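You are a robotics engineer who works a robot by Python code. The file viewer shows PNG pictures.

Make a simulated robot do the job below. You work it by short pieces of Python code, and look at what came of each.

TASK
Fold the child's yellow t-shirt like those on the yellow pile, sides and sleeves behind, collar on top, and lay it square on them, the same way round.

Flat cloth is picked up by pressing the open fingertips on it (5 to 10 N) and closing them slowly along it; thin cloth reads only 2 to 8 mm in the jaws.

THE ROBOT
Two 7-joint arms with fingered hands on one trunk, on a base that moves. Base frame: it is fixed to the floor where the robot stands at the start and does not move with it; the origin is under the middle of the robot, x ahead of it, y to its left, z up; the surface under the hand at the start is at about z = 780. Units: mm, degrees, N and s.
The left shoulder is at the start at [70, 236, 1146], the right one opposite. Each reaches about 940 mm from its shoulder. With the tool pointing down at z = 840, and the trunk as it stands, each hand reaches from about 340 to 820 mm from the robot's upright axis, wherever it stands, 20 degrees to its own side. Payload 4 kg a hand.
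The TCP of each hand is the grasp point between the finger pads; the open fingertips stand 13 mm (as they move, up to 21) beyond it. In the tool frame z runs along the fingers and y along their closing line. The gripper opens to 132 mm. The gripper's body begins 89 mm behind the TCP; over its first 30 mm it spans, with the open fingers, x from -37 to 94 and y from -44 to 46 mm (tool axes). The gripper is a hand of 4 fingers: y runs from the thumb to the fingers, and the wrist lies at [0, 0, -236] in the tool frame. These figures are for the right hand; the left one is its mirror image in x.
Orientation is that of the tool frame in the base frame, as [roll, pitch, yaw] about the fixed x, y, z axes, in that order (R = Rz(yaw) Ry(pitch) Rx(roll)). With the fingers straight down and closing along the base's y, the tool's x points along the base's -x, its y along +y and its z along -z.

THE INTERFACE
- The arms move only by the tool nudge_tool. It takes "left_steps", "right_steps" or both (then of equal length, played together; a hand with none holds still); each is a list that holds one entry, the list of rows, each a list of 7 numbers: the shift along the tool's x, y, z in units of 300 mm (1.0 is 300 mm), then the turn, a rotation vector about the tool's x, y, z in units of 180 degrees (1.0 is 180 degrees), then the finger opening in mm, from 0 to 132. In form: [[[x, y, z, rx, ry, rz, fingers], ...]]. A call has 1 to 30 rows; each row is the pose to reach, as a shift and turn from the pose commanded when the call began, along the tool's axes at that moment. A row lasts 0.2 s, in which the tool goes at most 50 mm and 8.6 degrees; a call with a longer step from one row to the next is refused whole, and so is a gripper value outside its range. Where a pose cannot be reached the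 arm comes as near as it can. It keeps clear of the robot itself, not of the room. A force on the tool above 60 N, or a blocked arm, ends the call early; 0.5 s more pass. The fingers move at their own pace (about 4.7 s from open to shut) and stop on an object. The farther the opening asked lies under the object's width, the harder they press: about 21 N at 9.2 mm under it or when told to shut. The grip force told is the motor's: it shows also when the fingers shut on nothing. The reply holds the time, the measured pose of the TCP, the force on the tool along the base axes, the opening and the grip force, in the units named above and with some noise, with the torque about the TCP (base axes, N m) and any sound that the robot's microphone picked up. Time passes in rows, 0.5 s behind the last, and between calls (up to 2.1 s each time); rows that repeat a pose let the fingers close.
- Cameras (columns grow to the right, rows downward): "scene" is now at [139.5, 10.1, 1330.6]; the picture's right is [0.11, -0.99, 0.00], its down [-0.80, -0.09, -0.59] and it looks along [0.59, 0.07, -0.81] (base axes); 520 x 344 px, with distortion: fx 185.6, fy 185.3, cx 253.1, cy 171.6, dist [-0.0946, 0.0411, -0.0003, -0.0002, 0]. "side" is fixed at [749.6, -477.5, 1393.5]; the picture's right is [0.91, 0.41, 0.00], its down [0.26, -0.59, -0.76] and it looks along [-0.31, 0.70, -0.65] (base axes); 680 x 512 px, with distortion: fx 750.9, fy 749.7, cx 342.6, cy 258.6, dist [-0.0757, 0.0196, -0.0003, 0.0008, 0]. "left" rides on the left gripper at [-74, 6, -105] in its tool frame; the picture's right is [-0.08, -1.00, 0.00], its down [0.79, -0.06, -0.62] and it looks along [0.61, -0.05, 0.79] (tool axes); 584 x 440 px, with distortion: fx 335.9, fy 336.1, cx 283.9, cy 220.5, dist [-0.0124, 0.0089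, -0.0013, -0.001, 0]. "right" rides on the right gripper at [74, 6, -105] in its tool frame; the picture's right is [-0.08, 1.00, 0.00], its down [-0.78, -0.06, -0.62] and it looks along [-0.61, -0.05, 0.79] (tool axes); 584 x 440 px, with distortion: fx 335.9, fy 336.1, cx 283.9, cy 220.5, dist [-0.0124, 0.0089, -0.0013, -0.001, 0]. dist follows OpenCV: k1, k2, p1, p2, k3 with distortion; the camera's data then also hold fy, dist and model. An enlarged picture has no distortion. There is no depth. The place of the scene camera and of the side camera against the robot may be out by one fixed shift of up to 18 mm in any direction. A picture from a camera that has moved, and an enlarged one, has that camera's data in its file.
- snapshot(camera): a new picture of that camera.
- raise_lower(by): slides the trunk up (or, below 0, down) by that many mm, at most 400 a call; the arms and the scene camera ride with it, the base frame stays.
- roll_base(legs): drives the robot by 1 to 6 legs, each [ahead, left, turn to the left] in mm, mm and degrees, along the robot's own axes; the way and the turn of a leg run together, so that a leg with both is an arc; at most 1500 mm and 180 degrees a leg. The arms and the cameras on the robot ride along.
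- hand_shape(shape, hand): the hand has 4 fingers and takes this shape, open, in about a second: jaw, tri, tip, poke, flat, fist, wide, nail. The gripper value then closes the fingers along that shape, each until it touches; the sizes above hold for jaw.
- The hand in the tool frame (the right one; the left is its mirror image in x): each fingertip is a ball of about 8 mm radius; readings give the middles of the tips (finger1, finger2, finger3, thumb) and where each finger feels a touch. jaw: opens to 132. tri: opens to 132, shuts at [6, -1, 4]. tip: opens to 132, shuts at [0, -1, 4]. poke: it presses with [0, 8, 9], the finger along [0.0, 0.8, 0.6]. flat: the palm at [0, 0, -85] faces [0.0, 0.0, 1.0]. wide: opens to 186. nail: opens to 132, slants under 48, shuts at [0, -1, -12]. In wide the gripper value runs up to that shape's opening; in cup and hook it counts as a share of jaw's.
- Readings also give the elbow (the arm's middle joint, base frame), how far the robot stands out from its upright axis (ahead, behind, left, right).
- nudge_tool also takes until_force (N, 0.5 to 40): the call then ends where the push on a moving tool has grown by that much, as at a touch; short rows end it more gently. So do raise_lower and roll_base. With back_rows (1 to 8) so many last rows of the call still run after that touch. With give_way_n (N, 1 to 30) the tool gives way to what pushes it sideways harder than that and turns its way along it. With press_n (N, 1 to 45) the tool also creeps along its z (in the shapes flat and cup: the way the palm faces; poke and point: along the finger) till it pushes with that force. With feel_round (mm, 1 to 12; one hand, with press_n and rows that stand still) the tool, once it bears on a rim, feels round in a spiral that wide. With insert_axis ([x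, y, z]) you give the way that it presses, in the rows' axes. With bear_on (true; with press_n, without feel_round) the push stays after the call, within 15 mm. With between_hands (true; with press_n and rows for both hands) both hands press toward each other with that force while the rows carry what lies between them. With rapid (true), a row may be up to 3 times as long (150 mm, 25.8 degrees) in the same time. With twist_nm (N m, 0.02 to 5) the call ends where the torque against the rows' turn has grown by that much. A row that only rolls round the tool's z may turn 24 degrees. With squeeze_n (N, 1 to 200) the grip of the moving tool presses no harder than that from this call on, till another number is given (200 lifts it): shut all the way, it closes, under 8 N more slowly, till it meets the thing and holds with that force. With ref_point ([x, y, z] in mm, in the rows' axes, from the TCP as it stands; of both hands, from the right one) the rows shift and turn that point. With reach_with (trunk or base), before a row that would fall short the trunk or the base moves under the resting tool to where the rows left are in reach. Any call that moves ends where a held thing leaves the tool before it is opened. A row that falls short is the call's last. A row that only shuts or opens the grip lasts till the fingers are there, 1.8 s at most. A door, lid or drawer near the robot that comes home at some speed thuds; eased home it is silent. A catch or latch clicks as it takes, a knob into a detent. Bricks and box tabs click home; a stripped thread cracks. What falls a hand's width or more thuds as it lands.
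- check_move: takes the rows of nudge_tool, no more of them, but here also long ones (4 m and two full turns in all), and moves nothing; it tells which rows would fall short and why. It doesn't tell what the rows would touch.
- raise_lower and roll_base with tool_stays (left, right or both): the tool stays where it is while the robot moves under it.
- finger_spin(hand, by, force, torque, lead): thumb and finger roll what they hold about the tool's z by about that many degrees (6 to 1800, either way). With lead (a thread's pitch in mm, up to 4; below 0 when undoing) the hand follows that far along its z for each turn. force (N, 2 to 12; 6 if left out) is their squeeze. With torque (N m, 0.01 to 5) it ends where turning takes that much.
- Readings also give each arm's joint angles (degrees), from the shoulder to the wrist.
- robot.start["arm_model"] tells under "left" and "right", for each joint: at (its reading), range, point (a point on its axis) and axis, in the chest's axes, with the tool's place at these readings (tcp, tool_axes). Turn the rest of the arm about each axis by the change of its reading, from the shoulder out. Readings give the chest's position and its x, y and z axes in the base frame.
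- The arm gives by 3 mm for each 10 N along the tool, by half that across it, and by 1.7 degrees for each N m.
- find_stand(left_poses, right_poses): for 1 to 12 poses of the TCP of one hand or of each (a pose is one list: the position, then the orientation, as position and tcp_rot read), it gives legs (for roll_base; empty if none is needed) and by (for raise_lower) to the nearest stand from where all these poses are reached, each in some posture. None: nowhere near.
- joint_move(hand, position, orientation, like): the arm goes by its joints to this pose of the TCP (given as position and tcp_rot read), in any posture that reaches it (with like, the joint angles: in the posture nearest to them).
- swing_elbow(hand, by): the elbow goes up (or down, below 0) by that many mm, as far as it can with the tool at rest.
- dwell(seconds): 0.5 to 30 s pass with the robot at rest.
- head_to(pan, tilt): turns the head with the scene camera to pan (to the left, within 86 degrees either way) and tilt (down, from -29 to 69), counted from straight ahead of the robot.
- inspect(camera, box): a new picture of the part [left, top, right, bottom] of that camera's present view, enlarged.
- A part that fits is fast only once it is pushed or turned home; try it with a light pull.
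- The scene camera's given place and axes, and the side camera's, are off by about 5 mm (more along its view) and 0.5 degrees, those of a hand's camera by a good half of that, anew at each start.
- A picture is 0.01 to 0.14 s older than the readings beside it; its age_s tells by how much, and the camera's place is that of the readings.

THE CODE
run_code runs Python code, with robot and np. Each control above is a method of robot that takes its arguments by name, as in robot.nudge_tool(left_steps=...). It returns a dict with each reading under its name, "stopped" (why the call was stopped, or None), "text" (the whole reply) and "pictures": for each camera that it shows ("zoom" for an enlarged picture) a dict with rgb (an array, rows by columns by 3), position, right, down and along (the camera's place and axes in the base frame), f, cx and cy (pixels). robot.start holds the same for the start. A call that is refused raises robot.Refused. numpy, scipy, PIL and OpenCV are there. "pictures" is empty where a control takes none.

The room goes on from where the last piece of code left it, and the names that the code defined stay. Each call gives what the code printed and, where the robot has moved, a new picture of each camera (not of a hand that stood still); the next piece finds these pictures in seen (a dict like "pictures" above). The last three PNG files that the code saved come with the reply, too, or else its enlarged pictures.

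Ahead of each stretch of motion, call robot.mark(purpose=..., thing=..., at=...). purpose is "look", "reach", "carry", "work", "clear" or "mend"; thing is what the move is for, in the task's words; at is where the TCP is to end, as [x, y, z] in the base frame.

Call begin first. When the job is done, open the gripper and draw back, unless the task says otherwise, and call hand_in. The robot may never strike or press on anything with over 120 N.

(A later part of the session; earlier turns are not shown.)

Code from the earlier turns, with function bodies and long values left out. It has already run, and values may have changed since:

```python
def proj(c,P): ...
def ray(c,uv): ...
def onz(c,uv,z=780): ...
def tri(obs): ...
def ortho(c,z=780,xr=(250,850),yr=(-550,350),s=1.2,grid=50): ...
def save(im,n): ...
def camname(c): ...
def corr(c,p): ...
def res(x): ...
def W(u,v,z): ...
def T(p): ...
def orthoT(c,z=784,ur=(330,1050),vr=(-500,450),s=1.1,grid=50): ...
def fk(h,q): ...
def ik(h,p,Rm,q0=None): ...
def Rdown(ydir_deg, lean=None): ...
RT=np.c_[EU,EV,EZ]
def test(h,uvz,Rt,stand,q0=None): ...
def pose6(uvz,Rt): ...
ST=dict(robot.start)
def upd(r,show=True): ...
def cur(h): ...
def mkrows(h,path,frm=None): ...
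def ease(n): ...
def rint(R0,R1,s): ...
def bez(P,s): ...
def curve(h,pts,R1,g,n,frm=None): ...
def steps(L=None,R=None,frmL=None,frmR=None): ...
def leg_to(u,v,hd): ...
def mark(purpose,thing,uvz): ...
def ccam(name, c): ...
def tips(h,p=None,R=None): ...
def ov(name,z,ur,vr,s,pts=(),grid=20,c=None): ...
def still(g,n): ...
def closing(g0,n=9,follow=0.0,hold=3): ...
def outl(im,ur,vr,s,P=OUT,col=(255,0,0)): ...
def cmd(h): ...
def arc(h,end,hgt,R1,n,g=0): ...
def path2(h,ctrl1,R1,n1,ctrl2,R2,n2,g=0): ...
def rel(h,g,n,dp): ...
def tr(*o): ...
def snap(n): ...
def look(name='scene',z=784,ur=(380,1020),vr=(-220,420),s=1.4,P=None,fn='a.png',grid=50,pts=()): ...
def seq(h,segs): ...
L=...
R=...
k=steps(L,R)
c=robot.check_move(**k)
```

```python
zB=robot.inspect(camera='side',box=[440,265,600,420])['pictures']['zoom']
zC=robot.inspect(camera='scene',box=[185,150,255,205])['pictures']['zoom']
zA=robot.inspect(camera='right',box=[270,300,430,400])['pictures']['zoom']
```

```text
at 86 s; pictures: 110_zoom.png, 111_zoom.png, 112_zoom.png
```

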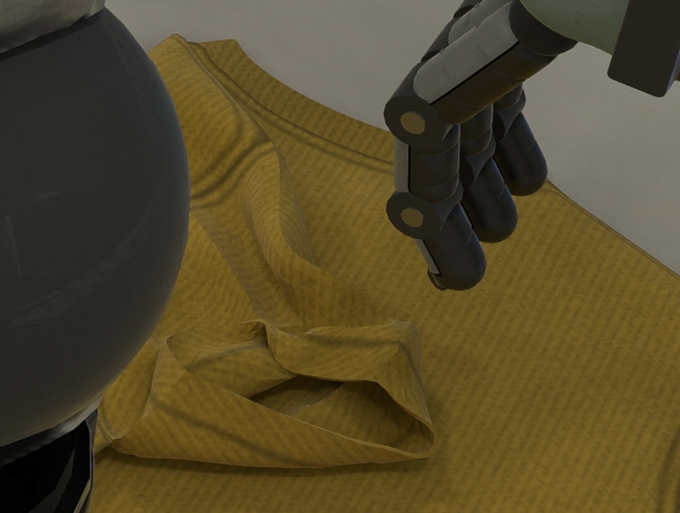

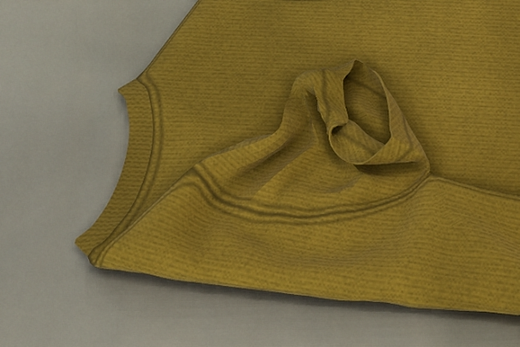

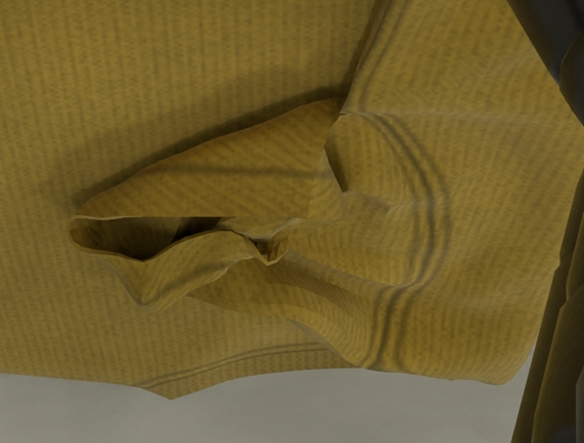

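```python
mark('work',"yellow t-shirt's near shoulder: smooth the fold outward",(601,278,799))
Rl=Rdown(180,[0,3,0])
L=curve('left',[(680,260,890),(621,278,860),(621,278,803)],Rl,54,12)
r=upd(robot.nudge_tool(**steps(L)))
r=upd(robot.nudge_tool(left_steps=still(54,6),press_n=3))
a=ov('left',788,(500,700),(170,370),3,tips('left'),c=snap('left')); save(a,'a.png')
```

```text
t 88.6 stopped: None
  left uvz [621.4 278.8 802.8] rot [177.2, 0.3, -101.2] F [0.1, 0.1, -0.1] w 53.9 gf 0.1
  right uvz [690.1 -81.4 889.3] rot [179.5, 0.4, -101.1] F [0.1, 0.2, -0.1] w 54.9 gf 0.1
t 90.4 stopped: None
  left uvz [621.2 278.4 798.1] rot [177.2, 0.2, -101.1] F [-0.1, 0.4, 4.1] w 53.8 gf 0.1
  right uvz [689.8 -81.5 889.4] rot [179.5, 0.4, -101.1] F [0.1, 0.4, -0.1] w 54.9 gf 0.0
at 90 s; pictures: scene, left, side, a.png
```

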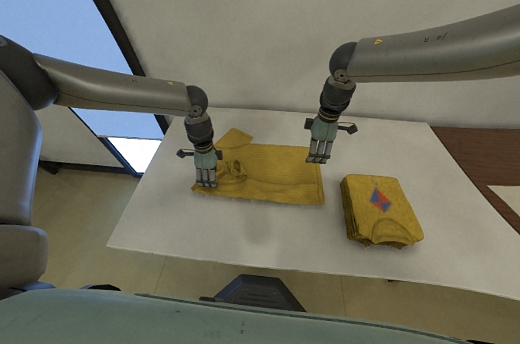

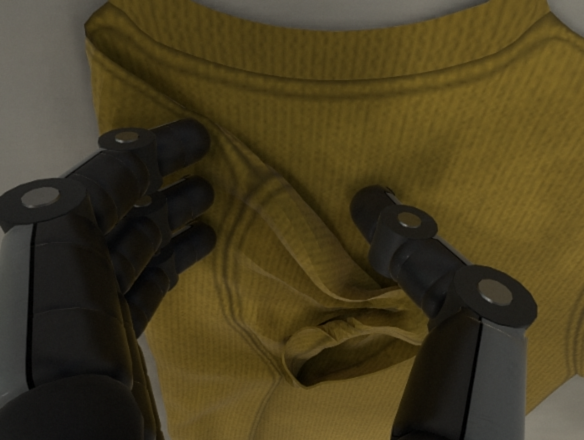

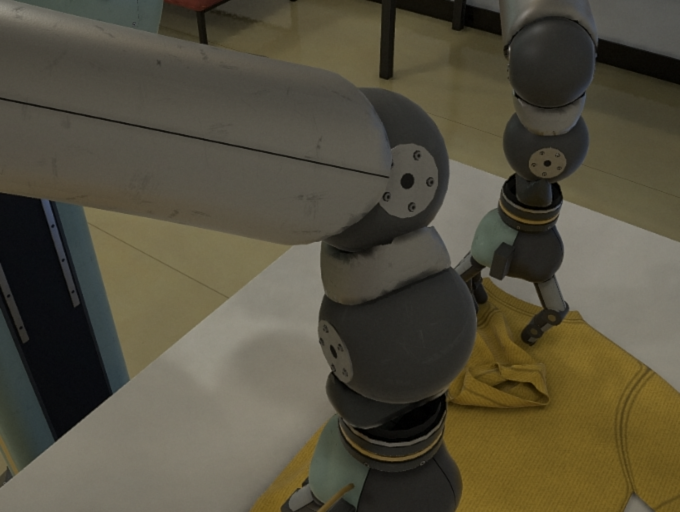

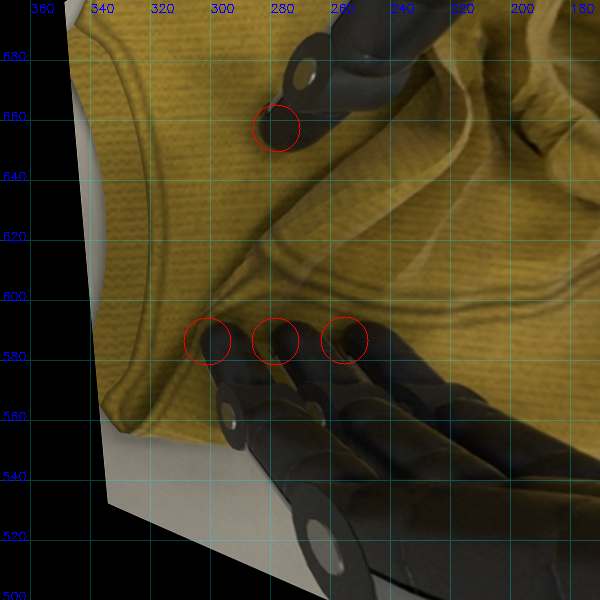

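```python
print(RT.T@np.array(ST['left_moment'])*1000)
gs=np.linspace(54,96,10)[1:]
p,R_=cur('left'); d=R_.T@np.array([-1,0,0])
rows=[[[*[float(x) for x in d*(g-54)/2/300],0,0,0,float(g)] for g in gs]]
r=upd(robot.nudge_tool(left_steps=rows,press_n=3)); print(RT.T@np.array(ST['left_moment'])*1000)
zc=look(ur=(440,940),s=1.6,z=788)
```

```text
[  39.2 -145.1    0. ]
t 92.7 stopped: None
  left uvz [599.2 278.4 797.5] rot [177.1, 0.2, -101.2] F [-0.6, 0.3, 1.9] w 93.9 gf 0.1
  right uvz [689.9 -81.5 889.3] rot [179.5, 0.4, -101.1] F [0.1, 0.3, -0.1] w 54.9 gf 0.1
[-21.6 -96.1 -10. ]
at 93 s; pictures: scene, left, side, a.png
```

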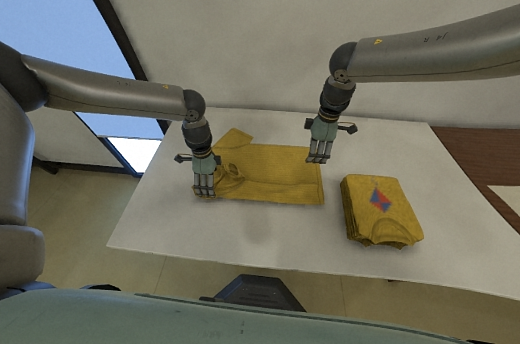

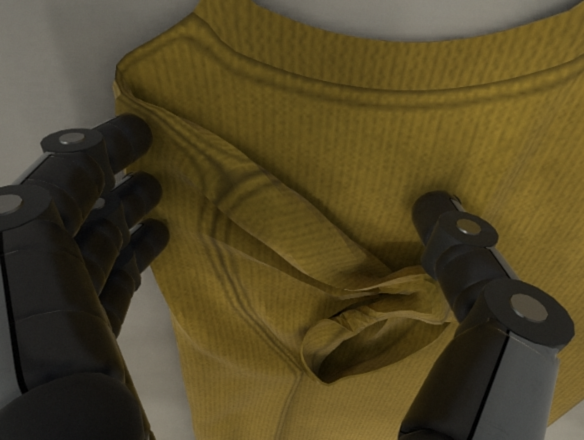

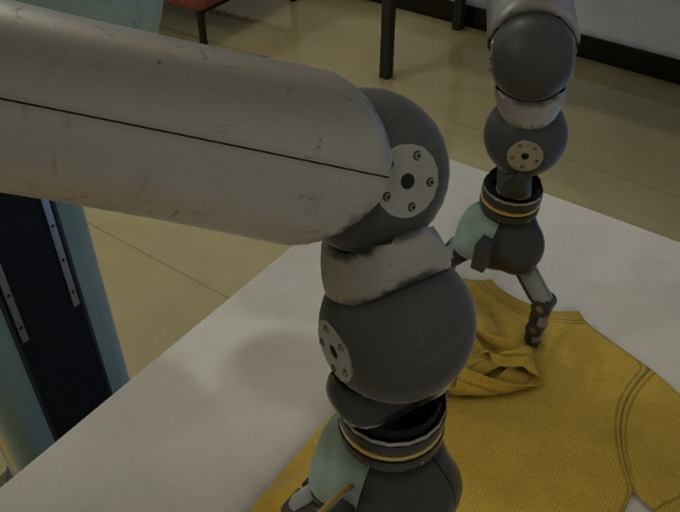

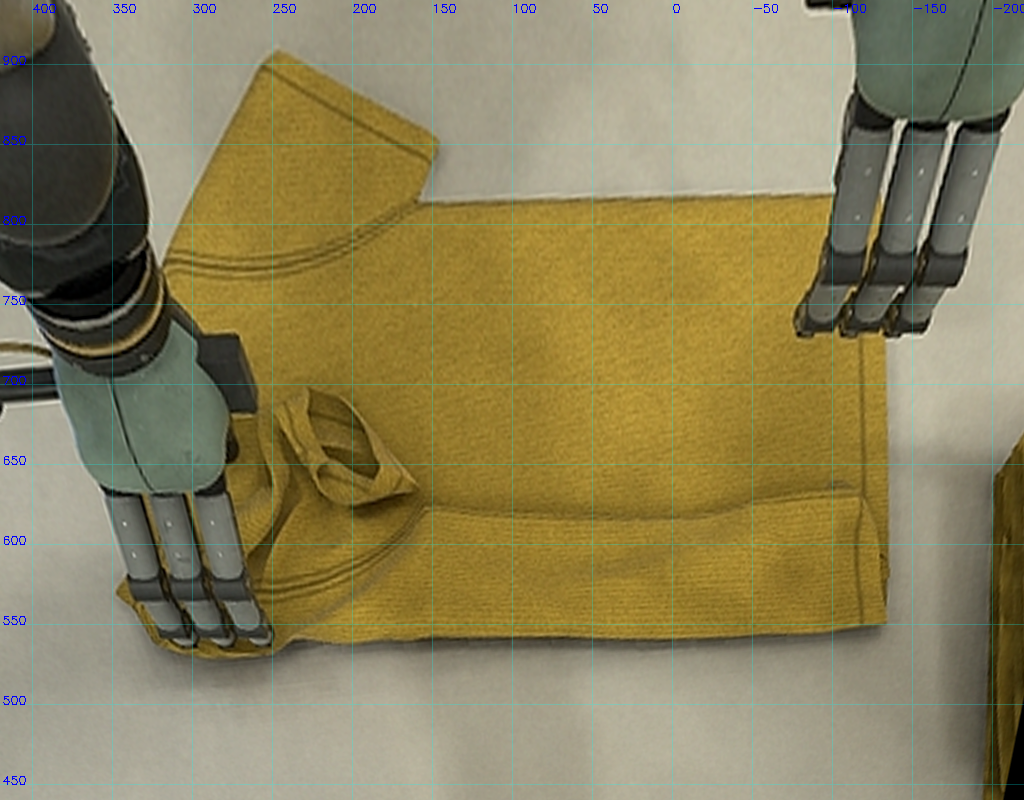

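```python
mark('work',"yellow t-shirt's near sleeve: stroke the cuff flat",(704,198,802))
L=seq('left',[([(599,278,850),(625,200,865),(636,200,818)],Rdown(180),60,12),([(660,200,812),(704,197,801)],Rdown(180),60,8),([(712,200,830),(740,215,880)],Rdown(180),46,7)])
k=steps(L,frmL=cmd('left')); c=robot.check_move(**k); print(c['text'])
if 'every row is in reach' in c['text']:
    r=upd(robot.nudge_tool(**k))
    zc=look(ur=(440,940),s=1.6,z=788); save(zc['rgb'],'c.png')
for st in [(165,64,0,1146),(165,64,0,1191),(185,64,0,1191),(205,64,0,1191)]:
    print(st)
    for h,p,ln in [('left',(864,238,796),0),('left',(730,238,900),-10),('left',(632,238,826),-30),('left',(570,238,820),0),('right',(780,-90,794),0),('right',(655,-90,815),-30)]:
        q,e=test(h,p,Rdown(180,[0,ln,0]),st,ST[h+'_joint angles']); print('  ',h,p,ln,q,round(e,1))
```

```text
every row is in reach
left fingertips at the last pose, as now bent (base frame): [[718.0, 99.0, 874.0], [714.0, 76.0, 874.0], [709.0, 54.0, 875.0], [829.0, 53.0, 877.0]]
t 98.6 stopped: None
  left uvz [740.8 215.  879.9] rot [179.9, 0.2, -101.3] F [-0.2, 0.1, -0.4] w 46.1 gf 0.1
  right uvz [690.1 -81.8 889.2] rot [179.5, 0.4, -101.1] F [0.1, 0.4, 0.0] w 54.9 gf 0.2
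(165, 64, 0, 1146)
   left (864, 238, 796) 0 [  99.     5.1 -135.1   44.5  -62.3   37.   -44.9] 0.0
   left (730, 238, 900) -10 [ 116.9   32.8 -117.   104.4  -69.5    9.6  -20.1] 0.0
   left (632, 238, 826) -30 [ 111.2   36.4 -124.5  137.4  -66.   -33.2    6. ] 0.0
   left (570, 238, 820) 0 [ 111.9   38.3 -119.9  128.3  -67.2    4.    -3.7] 0.0
   right (780, -90, 794) 0 [ 106.3   16.7 -129.2   77.9  -59.3   22.3  -28.2] 0.0
   right (655, -90, 815) -30 [ 113.1   29.5 -129.1  131.8  -59.6  -31.5    5.7] 0.0
(165, 64, 0, 1191)
   left (864, 238, 796) 0 [  94.1    3.7 -137.    41.1  -58.3   36.6  -43.7] 0.0
   left (730, 238, 900) -10 [ 112.4   32.4 -119.   104.   -66.     5.1  -20. ] 0.0
   left (632, 238, 826) -30 [ 104.5   35.5 -127.3  133.7  -61.7  -40.1    2. ] 0.0
   left (570, 238, 820) 0 [ 106.3   36.9 -122.8  125.6  -64.    -2.    -5.5] 0.0
   right (780, -90, 794) 0 [ 101.5   15.6 -130.4   75.2  -56.2   19.9  -28.5] 0.0
   right (655, -90, 815) -30 [ 106.7   28.3 -131.7  128.2  -55.6  -37.4    2.4] 0.0
(185, 64, 0, 1191)
   left (864, 238, 796) 0 [  95.4    9.  -130.    50.5  -61.2   28.3  -43. ] 0.0
   left (730, 238, 900) -10 [ 113.1   33.9 -118.8  108.6  -66.4    3.8  -17.3] 0.0
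   left (632, 238, 826) -30 [ 104.5   34.3 -128.   137.   -64.   -42.     7.1] 0.0
   left (570, 238, 820) 0 [ 106.5   37.3 -123.1  129.4  -64.    -3.6   -2.6] 0.0
   right (780, -90, 794) 0 [ 102.3   18.  -129.5   81.   -56.3   17.   -26.1] 0.0
   right (655, -90, 815) -30 [ 106.6   27.4 -131.9  131.4  -57.8  -39.4    6.8] 0.0
(205, 64, 0, 1191)
   left (864, 238, 796) 0 [  96.6   13.2 -126.8   59.1  -61.9   23.2  -40.4] 0.0
   left (730, 238, 900) -10 [ 113.7   35.3 -118.7  113.1  -66.8    2.6  -14.5] 0.0
   left (632, 238, 826) -30 [ 104.6   32.2 -129.   140.2  -66.5  -43.8   13.1] 0.0
   left (570, 238, 820) 0 [ 106.7   37.5 -123.5  133.1  -64.    -5.3    0.4] 0.0
   right (780, -90, 794) 0 [ 103.1   20.1 -128.9   86.4  -56.4   14.4  -23.6] 0.0
   right (655, -90, 815) -30 [ 106.4   25.9 -132.3  134.6  -60.2  -41.3   12. ] 0.0
at 99 s; pictures: scene, left, side, a.png, c.png
```

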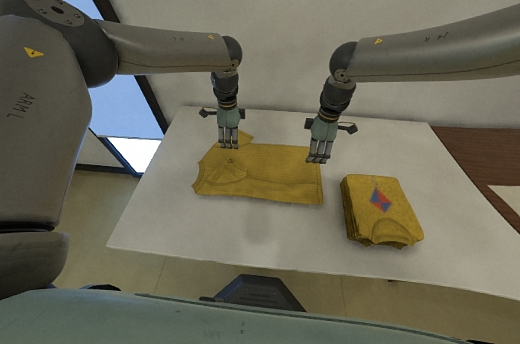

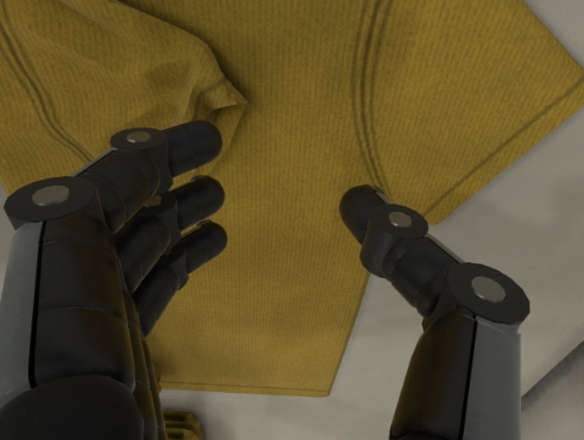

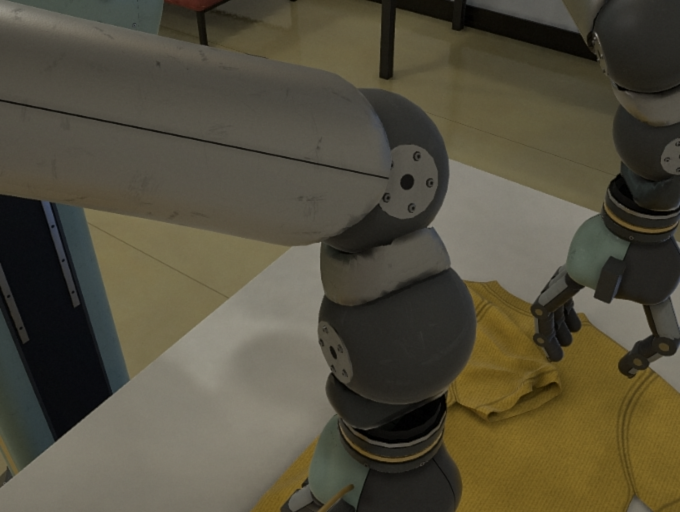

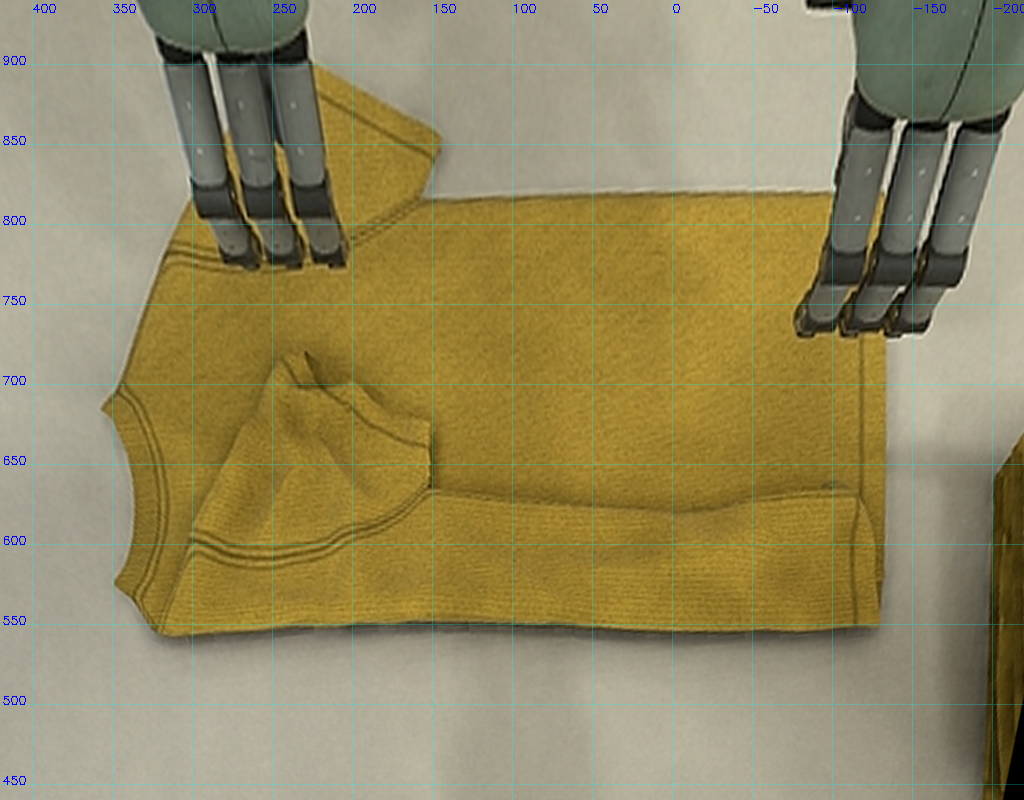

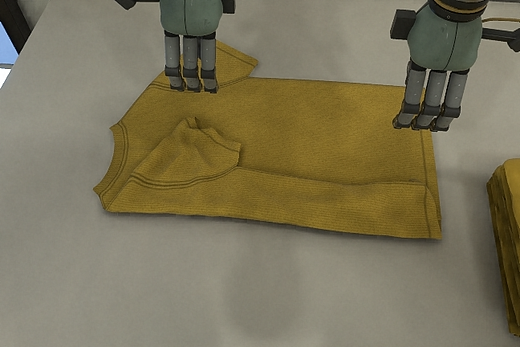

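```python
mark('reach',"yellow t-shirt's far sleeve and hem corner",(865,236,796))
r=upd(robot.roll_base(legs=[[72,0,0]])); print(T(list(ST['robot x, y, heading'][:2])+[0]),ST['robot x, y, heading'])
L=curve('left',[(865,236,870),(865,236,828)],Rdown(180),46,8); R=curve('right',[(781,-88,870),(781,-88,828)],Rdown(180),46,8)
k=steps(L,R); c=robot.check_move(**k); print(c['text'])
if 'every row is in reach' in c['text']:
    r=upd(robot.nudge_tool(**k))
    a=ov('left',784,(760,940),(130,330),2.5,tips('left'),c=snap('left')); b=ov('right',784,(690,870),(-170,30),2.5,tips('right'),c=snap('right'))
    save(np.hstack([a,b]),'a.png')
```

```text
t 100.3 stopped: None
  left uvz [811.4 215.3 880. ] rot [179.9, 0.3, -101.3] F [0.0, 0.4, -0.3] w 46.3 gf 0.0
  right uvz [760.8 -81.5 889.4] rot [179.5, 0.4, -101.1] F [0.4, 0.7, -0.2] w 54.9 gf 0.1
[171.5  59.9   0. ] [179.9, 25.1, -11.2]
every row is in reach
left fingertips at the last pose, as now bent (base frame): [[869.0, 90.0, 823.0], [864.0, 68.0, 823.0], [860.0, 45.0, 823.0], [926.0, 55.0, 825.0]]
right fingertips at the last pose, as now bent (base frame): [[708.0, -255.0, 823.0], [713.0, -232.0, 822.0], [717.0, -210.0, 823.0], [785.0, -246.0, 824.0]]
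t 102.6 stopped: None
  left uvz [865.7 235.5 828.1] rot [179.9, -0.1, -101.4] F [0.1, 0.3, -0.2] w 46.3 gf 0.0
  right uvz [781.  -88.2 827.7] rot [179.8, 0.0, -101.4] F [0.2, 0.2, 0.2] w 45.2 gf 0.0
at 103 s; pictures: scene, right, left, side, a.png
```

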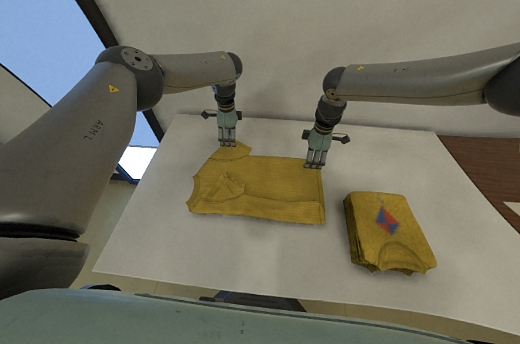

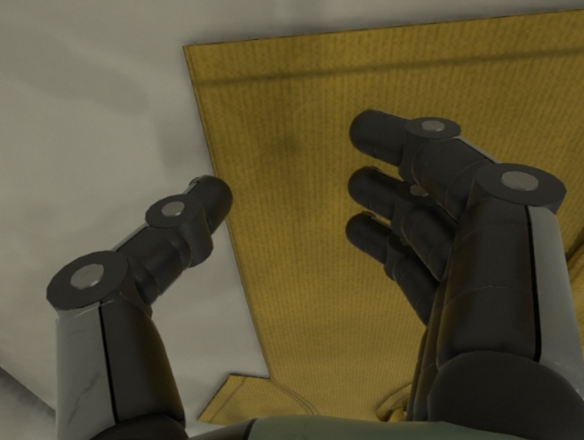

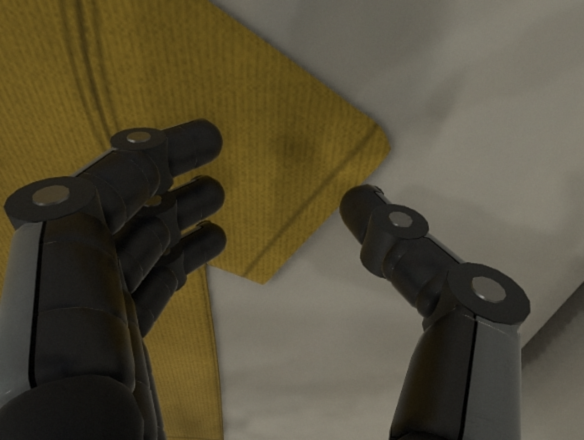

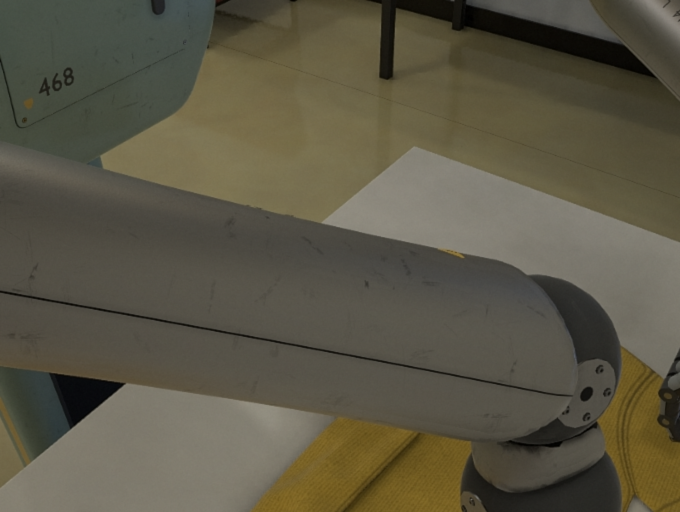

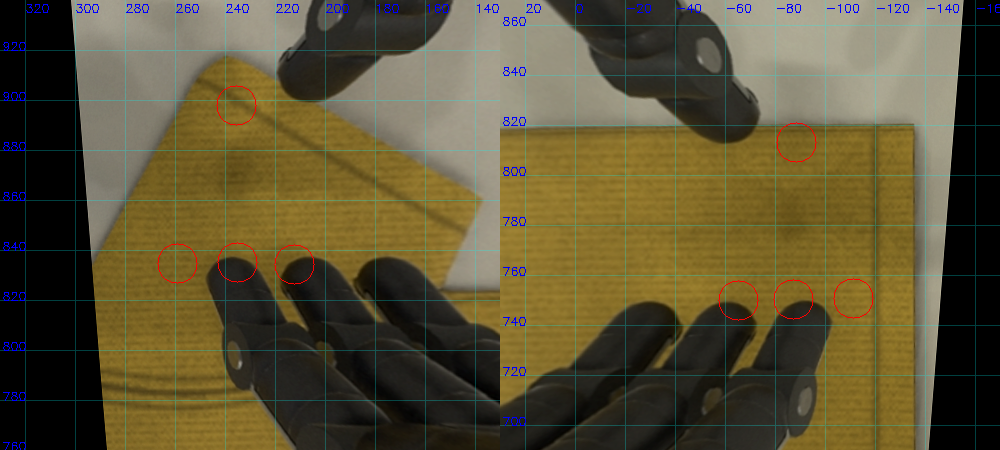

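```python
L=curve('left',[(871,236,801)],Rdown(180,[0,1.5,0]),46,4); R=curve('right',[(780,-94,800)],Rdown(180,[0,1.5,0]),46,4)
r=upd(robot.nudge_tool(**steps(L,R)))
r=upd(robot.nudge_tool(left_steps=still(46,6),right_steps=still(46,6),press_n=6))
if min(r['left_force'][2],r['right_force'][2])>3:
    mark('work',"yellow t-shirt's far side: pinch",(853,236,796))
    r=upd(robot.nudge_tool(left_steps=closing(46,10,follow=0.9),right_steps=closing(46,10,follow=0.9),press_n=6,squeeze_n=12))
    print(r['left_fingertips'],r['right_fingertips'])
    zc=look(ur=(440,940),s=1.6,z=786)
```

```text
t 104.5 stopped: None
  left uvz [870.4 237.8 800.9] rot [178.9, 0.1, -101.1] F [0.1, -0.1, -0.1] w 46.3 gf 0.1
  right uvz [780. -94. 800.] rot [178.7, -0.1, -101.3] F [0.3, 0.2, 0.0] w 45.2 gf 0.1
t 106.1 stopped: None
  left uvz [871.5 236.7 797.4] rot [179.0, 0.1, -101.1] F [-0.8, 1.0, 6.8] w 45.4 gf 0.0
  right uvz [779.7 -93.9 793.7] rot [178.8, -0.1, -101.4] F [-0.3, -0.3, 6.3] w 45.6 gf 0.1
t 109.2 stopped: None
  left uvz [851.1 236.6 795.5] rot [178.6, 0.0, -101.1] F [0.9, -0.3, 6.5] w 7.3 gf 12.1
  right uvz [761.6 -94.2 792. ] rot [178.9, -0.1, -101.3] F [1.3, 0.2, 7.1] w 8.7 gf 12.1
[[-22.7, 6.9, 2.5], [-0.7, 11.4, 4.3], [22.2, 7.0, 3.4], [-0.3, -7.8, 0.3]] [[22.9, 9.0, 3.2], [-0.5, 10.7, 4.7], [-22.9, 8.2, 3.4], [0.0, -5.8, 1.2]]
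at 109 s; pictures: scene, right, left, side, a.png
```

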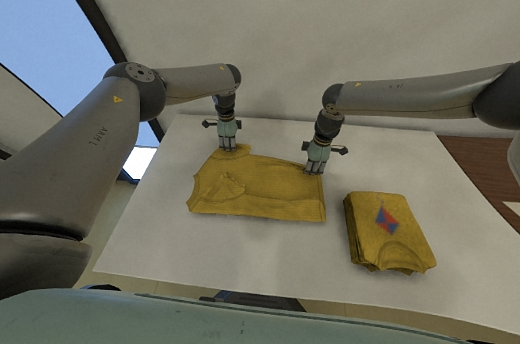

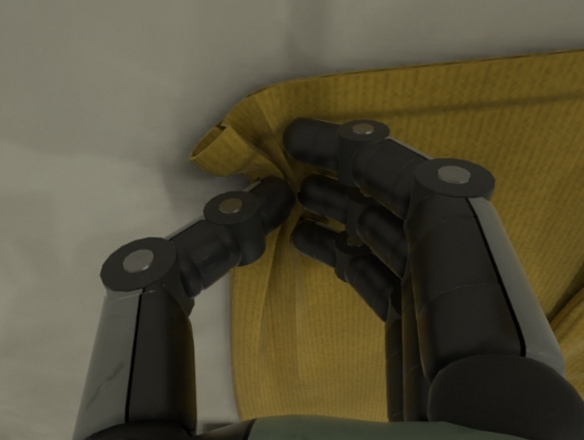

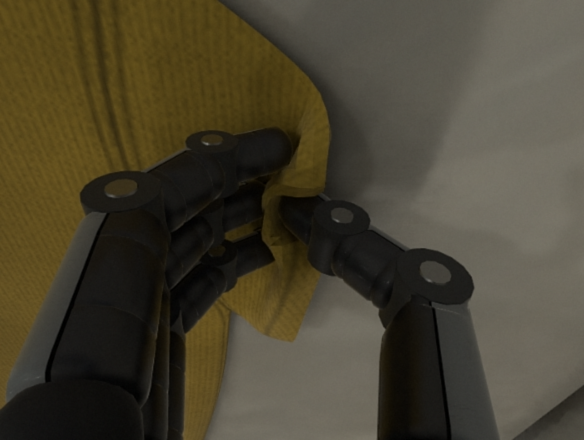

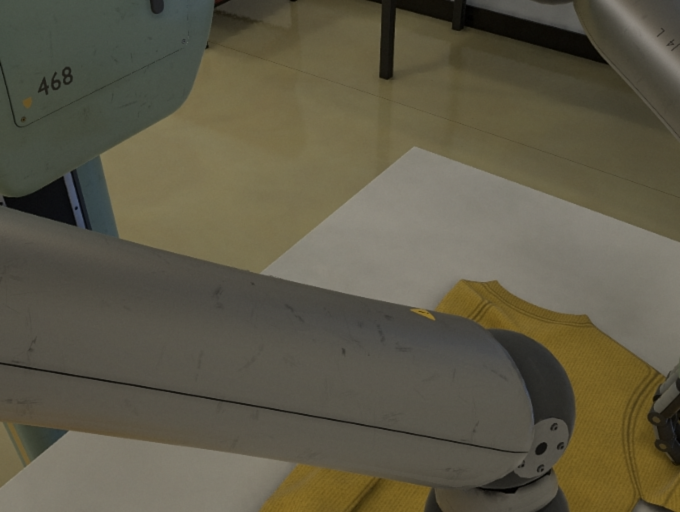

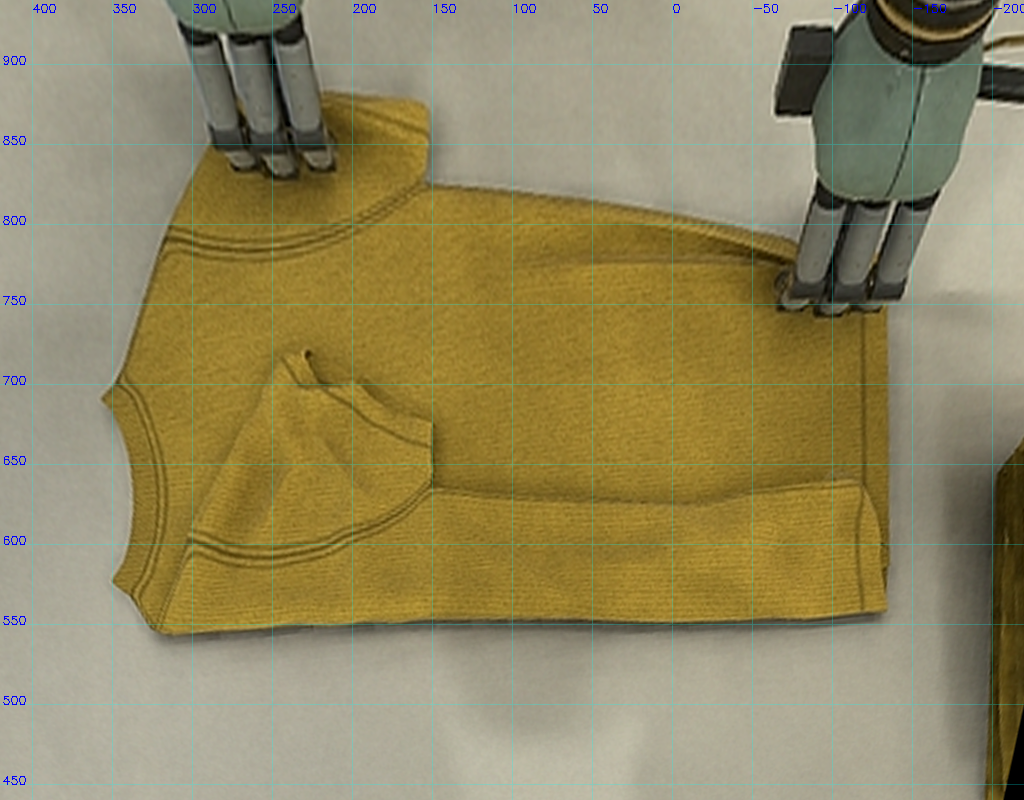

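```python
L=arc('left',(650,236,826),68,Rdown(180,[0,-30,0]),22); R=arc('right',(724,-92,813),14,Rdown(180,[0,-30,0]),22)
k=steps(L,R,cmd('left'),cmd('right')); c=robot.check_move(**k); print(c['text'])
if 'every row is in reach' in c['text']:
    mark('work',"yellow t-shirt's far side and sleeve: fold",(650,236,826))
    r=upd(robot.nudge_tool(**k))
    zc=look(ur=(440,940),s=1.6,z=790); save(zc['rgb'],'c.png')
```

```text
every row is in reach
left fingertips at the last pose, as now bent (base frame): [[685.0, 127.0, 819.0], [676.0, 106.0, 815.0], [675.0, 82.0, 819.0], [691.0, 102.0, 828.0]]
right fingertips at the last pose, as now bent (base frame): [[683.0, -253.0, 807.0], [684.0, -230.0, 803.0], [692.0, -208.0, 807.0], [697.0, -233.0, 815.0]]
t 115.6 stopped: None
  left uvz [650.6 236.4 825.3] rot [-149.9, 0.1, -101.5] F [0.0, -0.1, -0.3] w 5.5 gf 12.5
  right uvz [723.3 -91.9 812.3] rot [-150.2, 0.1, -101.3] F [0.1, 0.2, 0.2] w 2.8 gf 12.0
at 116 s; pictures: scene, right, left, side, a.png, c.png
```

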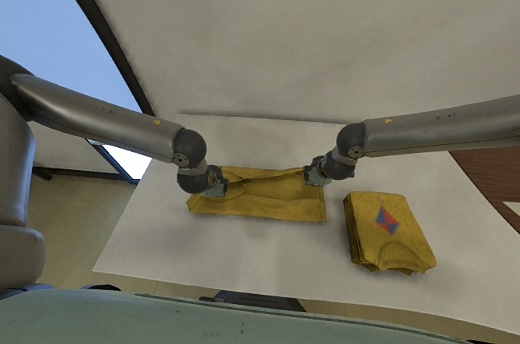

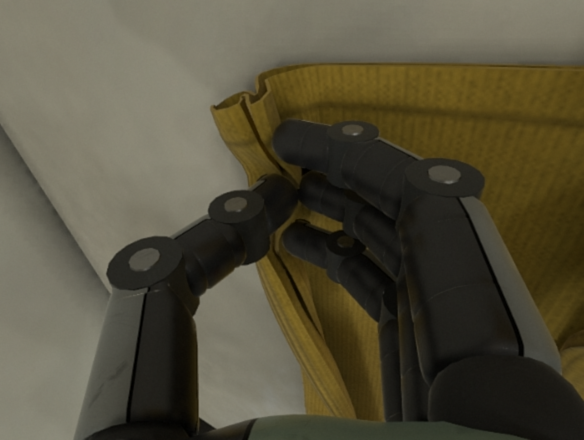

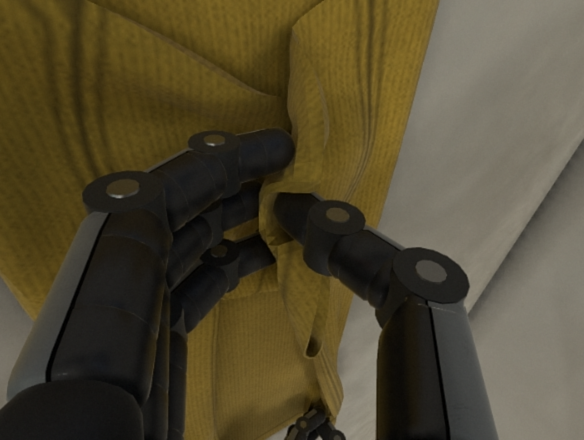

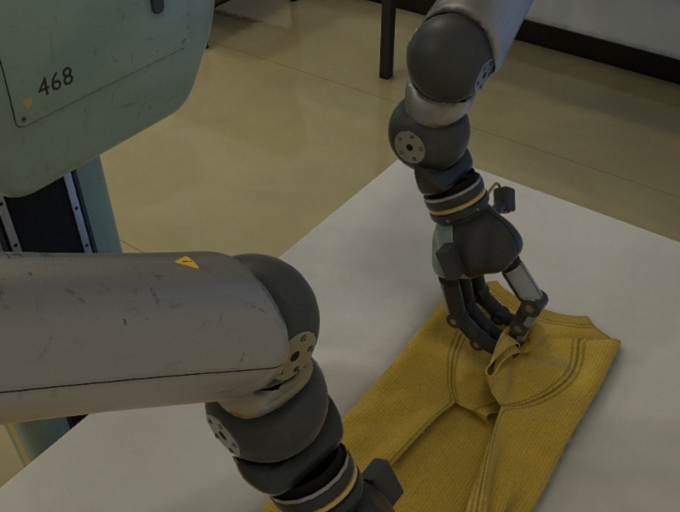

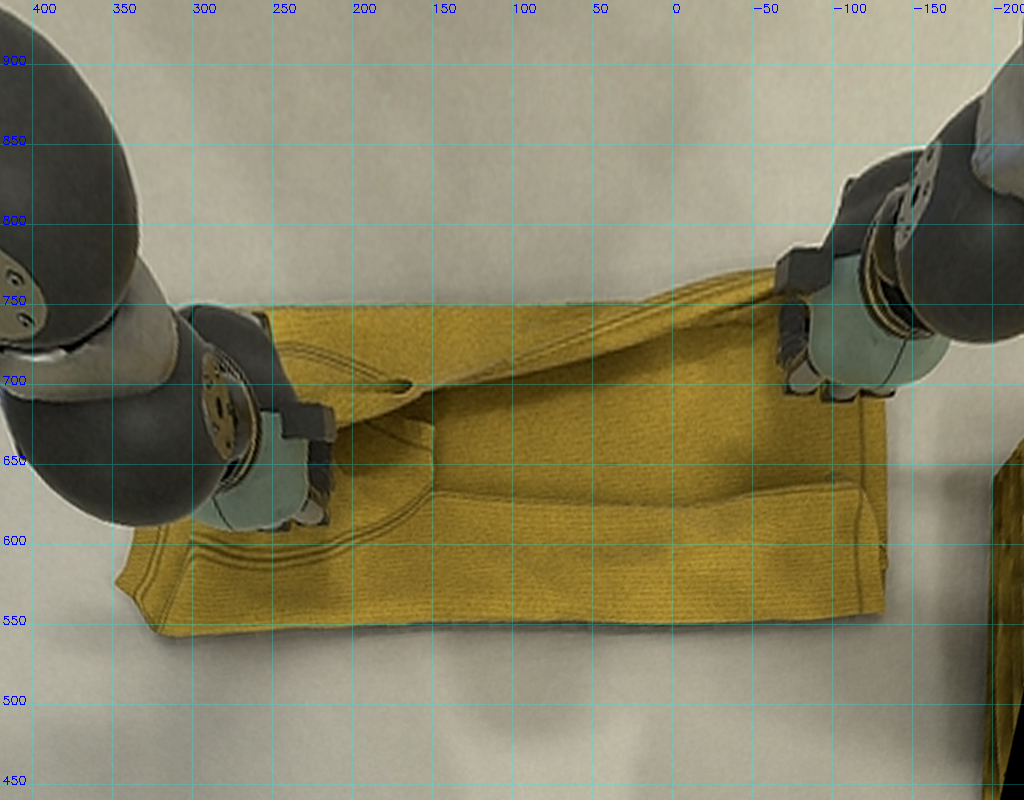

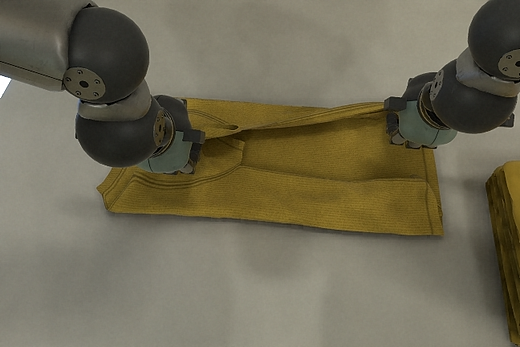

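```python
mark('work',"yellow t-shirt's far flap: free the pleats",(738,-92,822))
R=curve('right',[(736,-92,816),(740,-92,824)],Rdown(180,[0,-8,0]),62,12)
r=upd(robot.nudge_tool(**steps(R=R)))
zA=robot.inspect(camera='right',box=[150,20,450,440])['pictures']['zoom']
zC=robot.inspect(camera='scene',box=[260,150,345,210])['pictures']['zoom']
zB=robot.inspect(camera='side',box=[380,330,640,512])['pictures']['zoom']
```

```text
t 118.6 stopped: None
  left uvz [650.6 236.  825.3] rot [-149.9, 0.1, -101.5] F [-0.3, 0.0, -0.2] w 5.5 gf 12.1
  right uvz [740.  -91.6 824. ] rot [-171.9, -0.2, -100.9] F [0.6, 0.3, 0.1] w 61.7 gf 0.0
at 119 s; pictures: scene, right, side, 144_zoom.png, 145_zoom.png, 146_zoom.png
```

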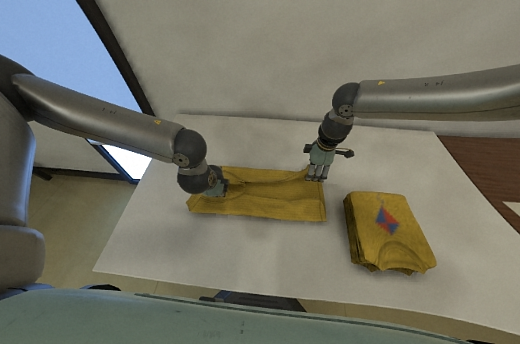

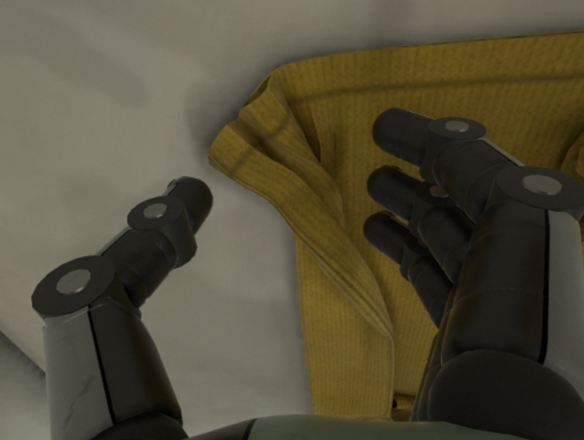

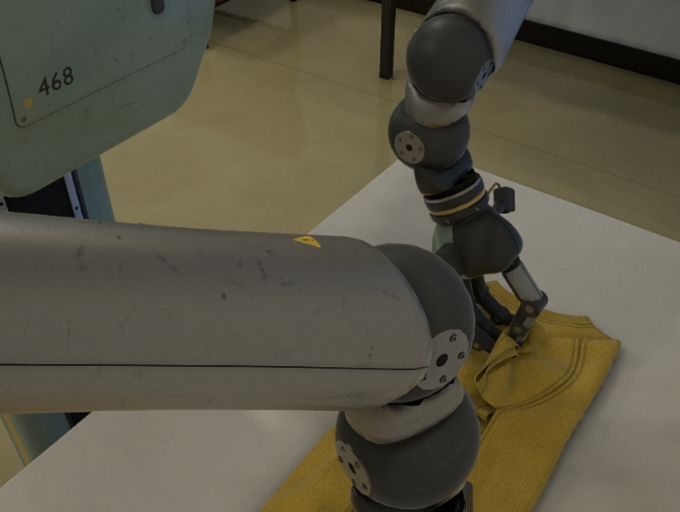

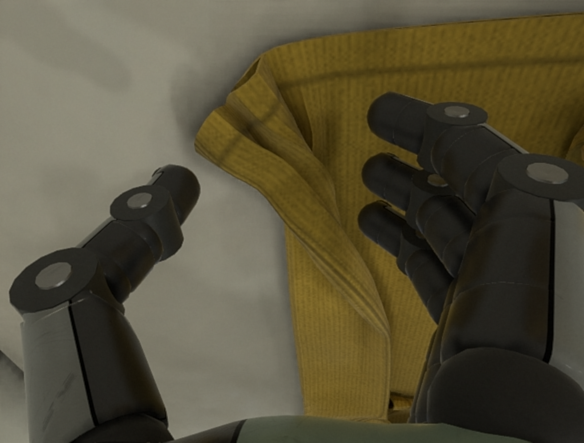

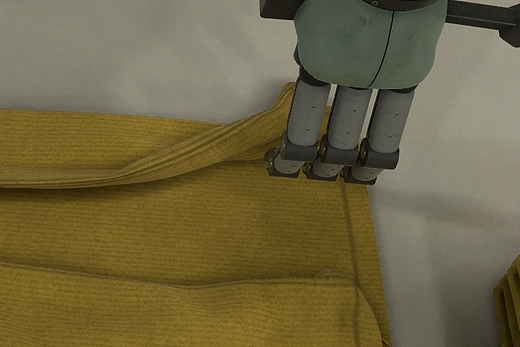

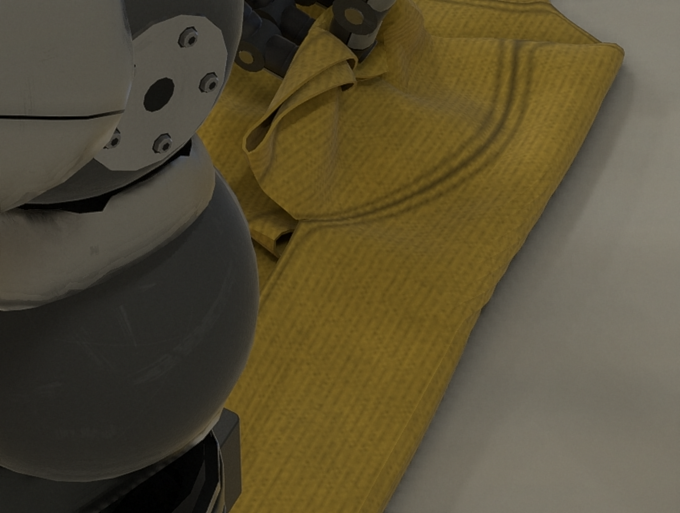

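```python
cA,cB,cC=ccam('right',zA),ccam('side',zB),ccam('scene',zC)
print('corner',tr((cA,(197,145)),(cC,(287,84))))
print('hem fold',T(onz(cA,(262,55),788)),'fold',T(onz(cA,(287,230),788)),T(onz(cA,(303,410),788)))
print('side fold',[T(onz(cB,p,789)) for p in [(624,50),(540,210),(470,340),(390,505)]])
print('armpit',T(onz(cB,(298,220),805)),'shoulder',T(onz(cB,(513,41),800)))
```

```text
corner (array([785.9, -86.9, 790.5]), [array([-4.8,  3.3]), array([1.1, 3.8])])
hem fold [ 748.7 -127.1  788. ] fold [743.2 -34.9 788. ] [739.1 195.1 788. ]
side fold [array([741.8, 332.5, 789. ]), array([745.3, 228. , 789. ]), array([747.2, 154.3, 789. ]), array([751.8,  74.6, 789. ])]
armpit [673.7 154.8 805. ] shoulder [703.1 298.3 800. ]
at 119 s; pictures: none, as the robot has not moved
```

```python
mark('reach',"yellow t-shirt's far hem corner",(766,-88,796))
R=curve('right',[(772,-88,836),(781,-88,824),(781,-88,796)],Rdown(180,[0,9,0]),32,9)
k=steps(R=R); c=robot.check_move(**k); print(c['text'])
if 'every row is in reach' in c['text']:
    r=upd(robot.nudge_tool(**k,until_force=None) if False else robot.nudge_tool(**k))
    save(snap('right')['rgb'],'b.png')
    p,R_=cur('right'); gs=list(np.linspace(32,0,8)[1:])+[0,0,0]
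    path=[(p+np.array([-1,0,-0.12])*0.9*(32-max(g,4))/2,R_,float(g)) for g in gs]
    r=upd(robot.nudge_tool(**steps(R=path),squeeze_n=12)); print(r['right_fingertips'])
```

```text
every row is in reach
right fingertips at the last pose, as now bent (base frame): [[705.0, -254.0, 797.0], [710.0, -232.0, 797.0], [714.0, -209.0, 797.0], [787.0, -247.0, 785.0]]
t 121.0 stopped: None
  left uvz [650.3 236.1 825.5] rot [-149.9, 0.0, -101.5] F [-0.4, 0.1, -0.1] w 5.5 gf 12.2
  right uvz [781.6 -87.9 796.8] rot [171.0, 0.2, -101.5] F [-0.1, -0.1, 2.6] w 32.9 gf 0.1
t 124.1 stopped: None
  left uvz [650.6 236.2 825.3] rot [-149.9, 0.0, -101.5] F [-0.2, 0.1, -0.2] w 5.5 gf 12.5
  right uvz [768.8 -88.4 794.6] rot [170.9, 0.2, -101.5] F [0.5, 0.3, 0.5] w 3.9 gf 12.3
[[23.7, 7.7, 3.8], [-0.3, 11.4, 5.8], [-22.6, 5.1, 3.6], [-0.1, -4.8, 1.5]]
at 124 s; pictures: scene, right, side, b.png
```

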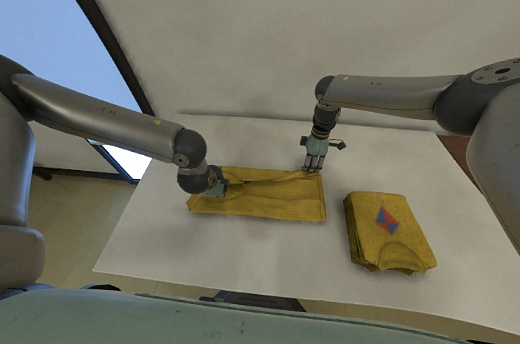

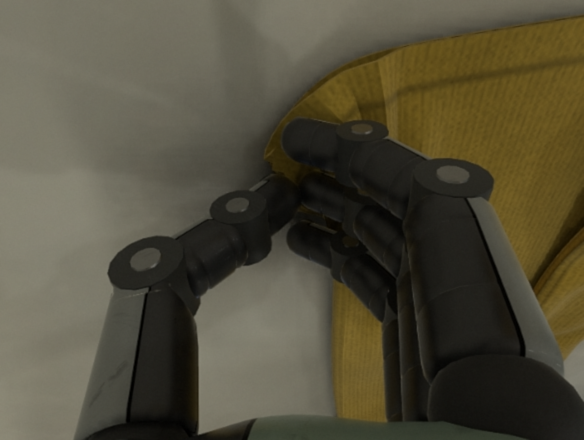

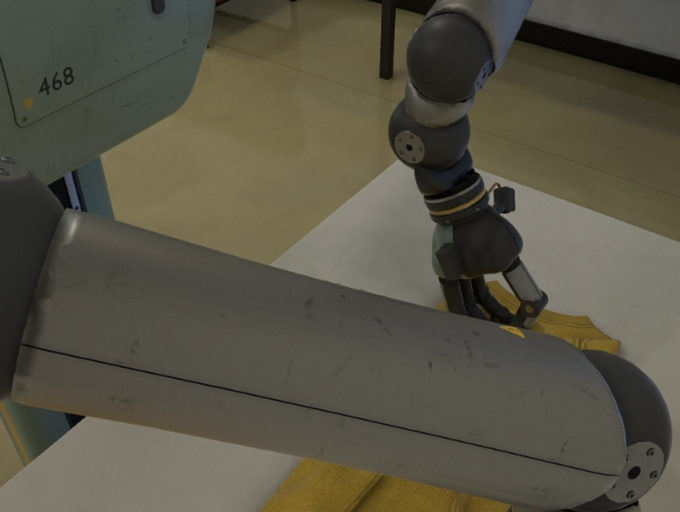

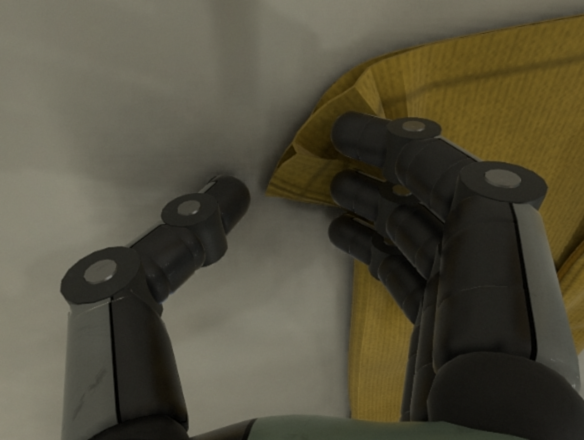

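```python
mark('work',"yellow t-shirt's far hem corner: fold over",(696,-114,810))
R=arc('right',(696,-114,810),34,Rdown(180,[0,-25,0]),14)
k=steps(R=R); c=robot.check_move(**k); print(c['text'])
if 'every row is in reach' in c['text']:
    r=upd(robot.nudge_tool(**k))
    zc=look(ur=(480,860),s=1.6,z=790); save(zc['rgb'],'c.png')
```

```text
every row is in reach
right fingertips at the last pose, as now bent (base frame): [[651.0, -269.0, 804.0], [653.0, -246.0, 801.0], [662.0, -225.0, 805.0], [662.0, -248.0, 811.0]]
t 126.0 stopped: stopped in row 7 (right hand): the held thing left the tool; the commanded pose is now the measured one
  left uvz [650.1 235.6 825.6] rot [-149.9, 0.1, -101.5] F [-0.3, 0.4, -0.6] w 5.5 gf 12.1
  right uvz [743.5 -97.3 832.4] rot [-177.6, 0.2, -101.3] F [0.3, -0.1, 0.5] w 0.0 gf 8.9
at 126 s; pictures: scene, right, side, a.png, c.png
```

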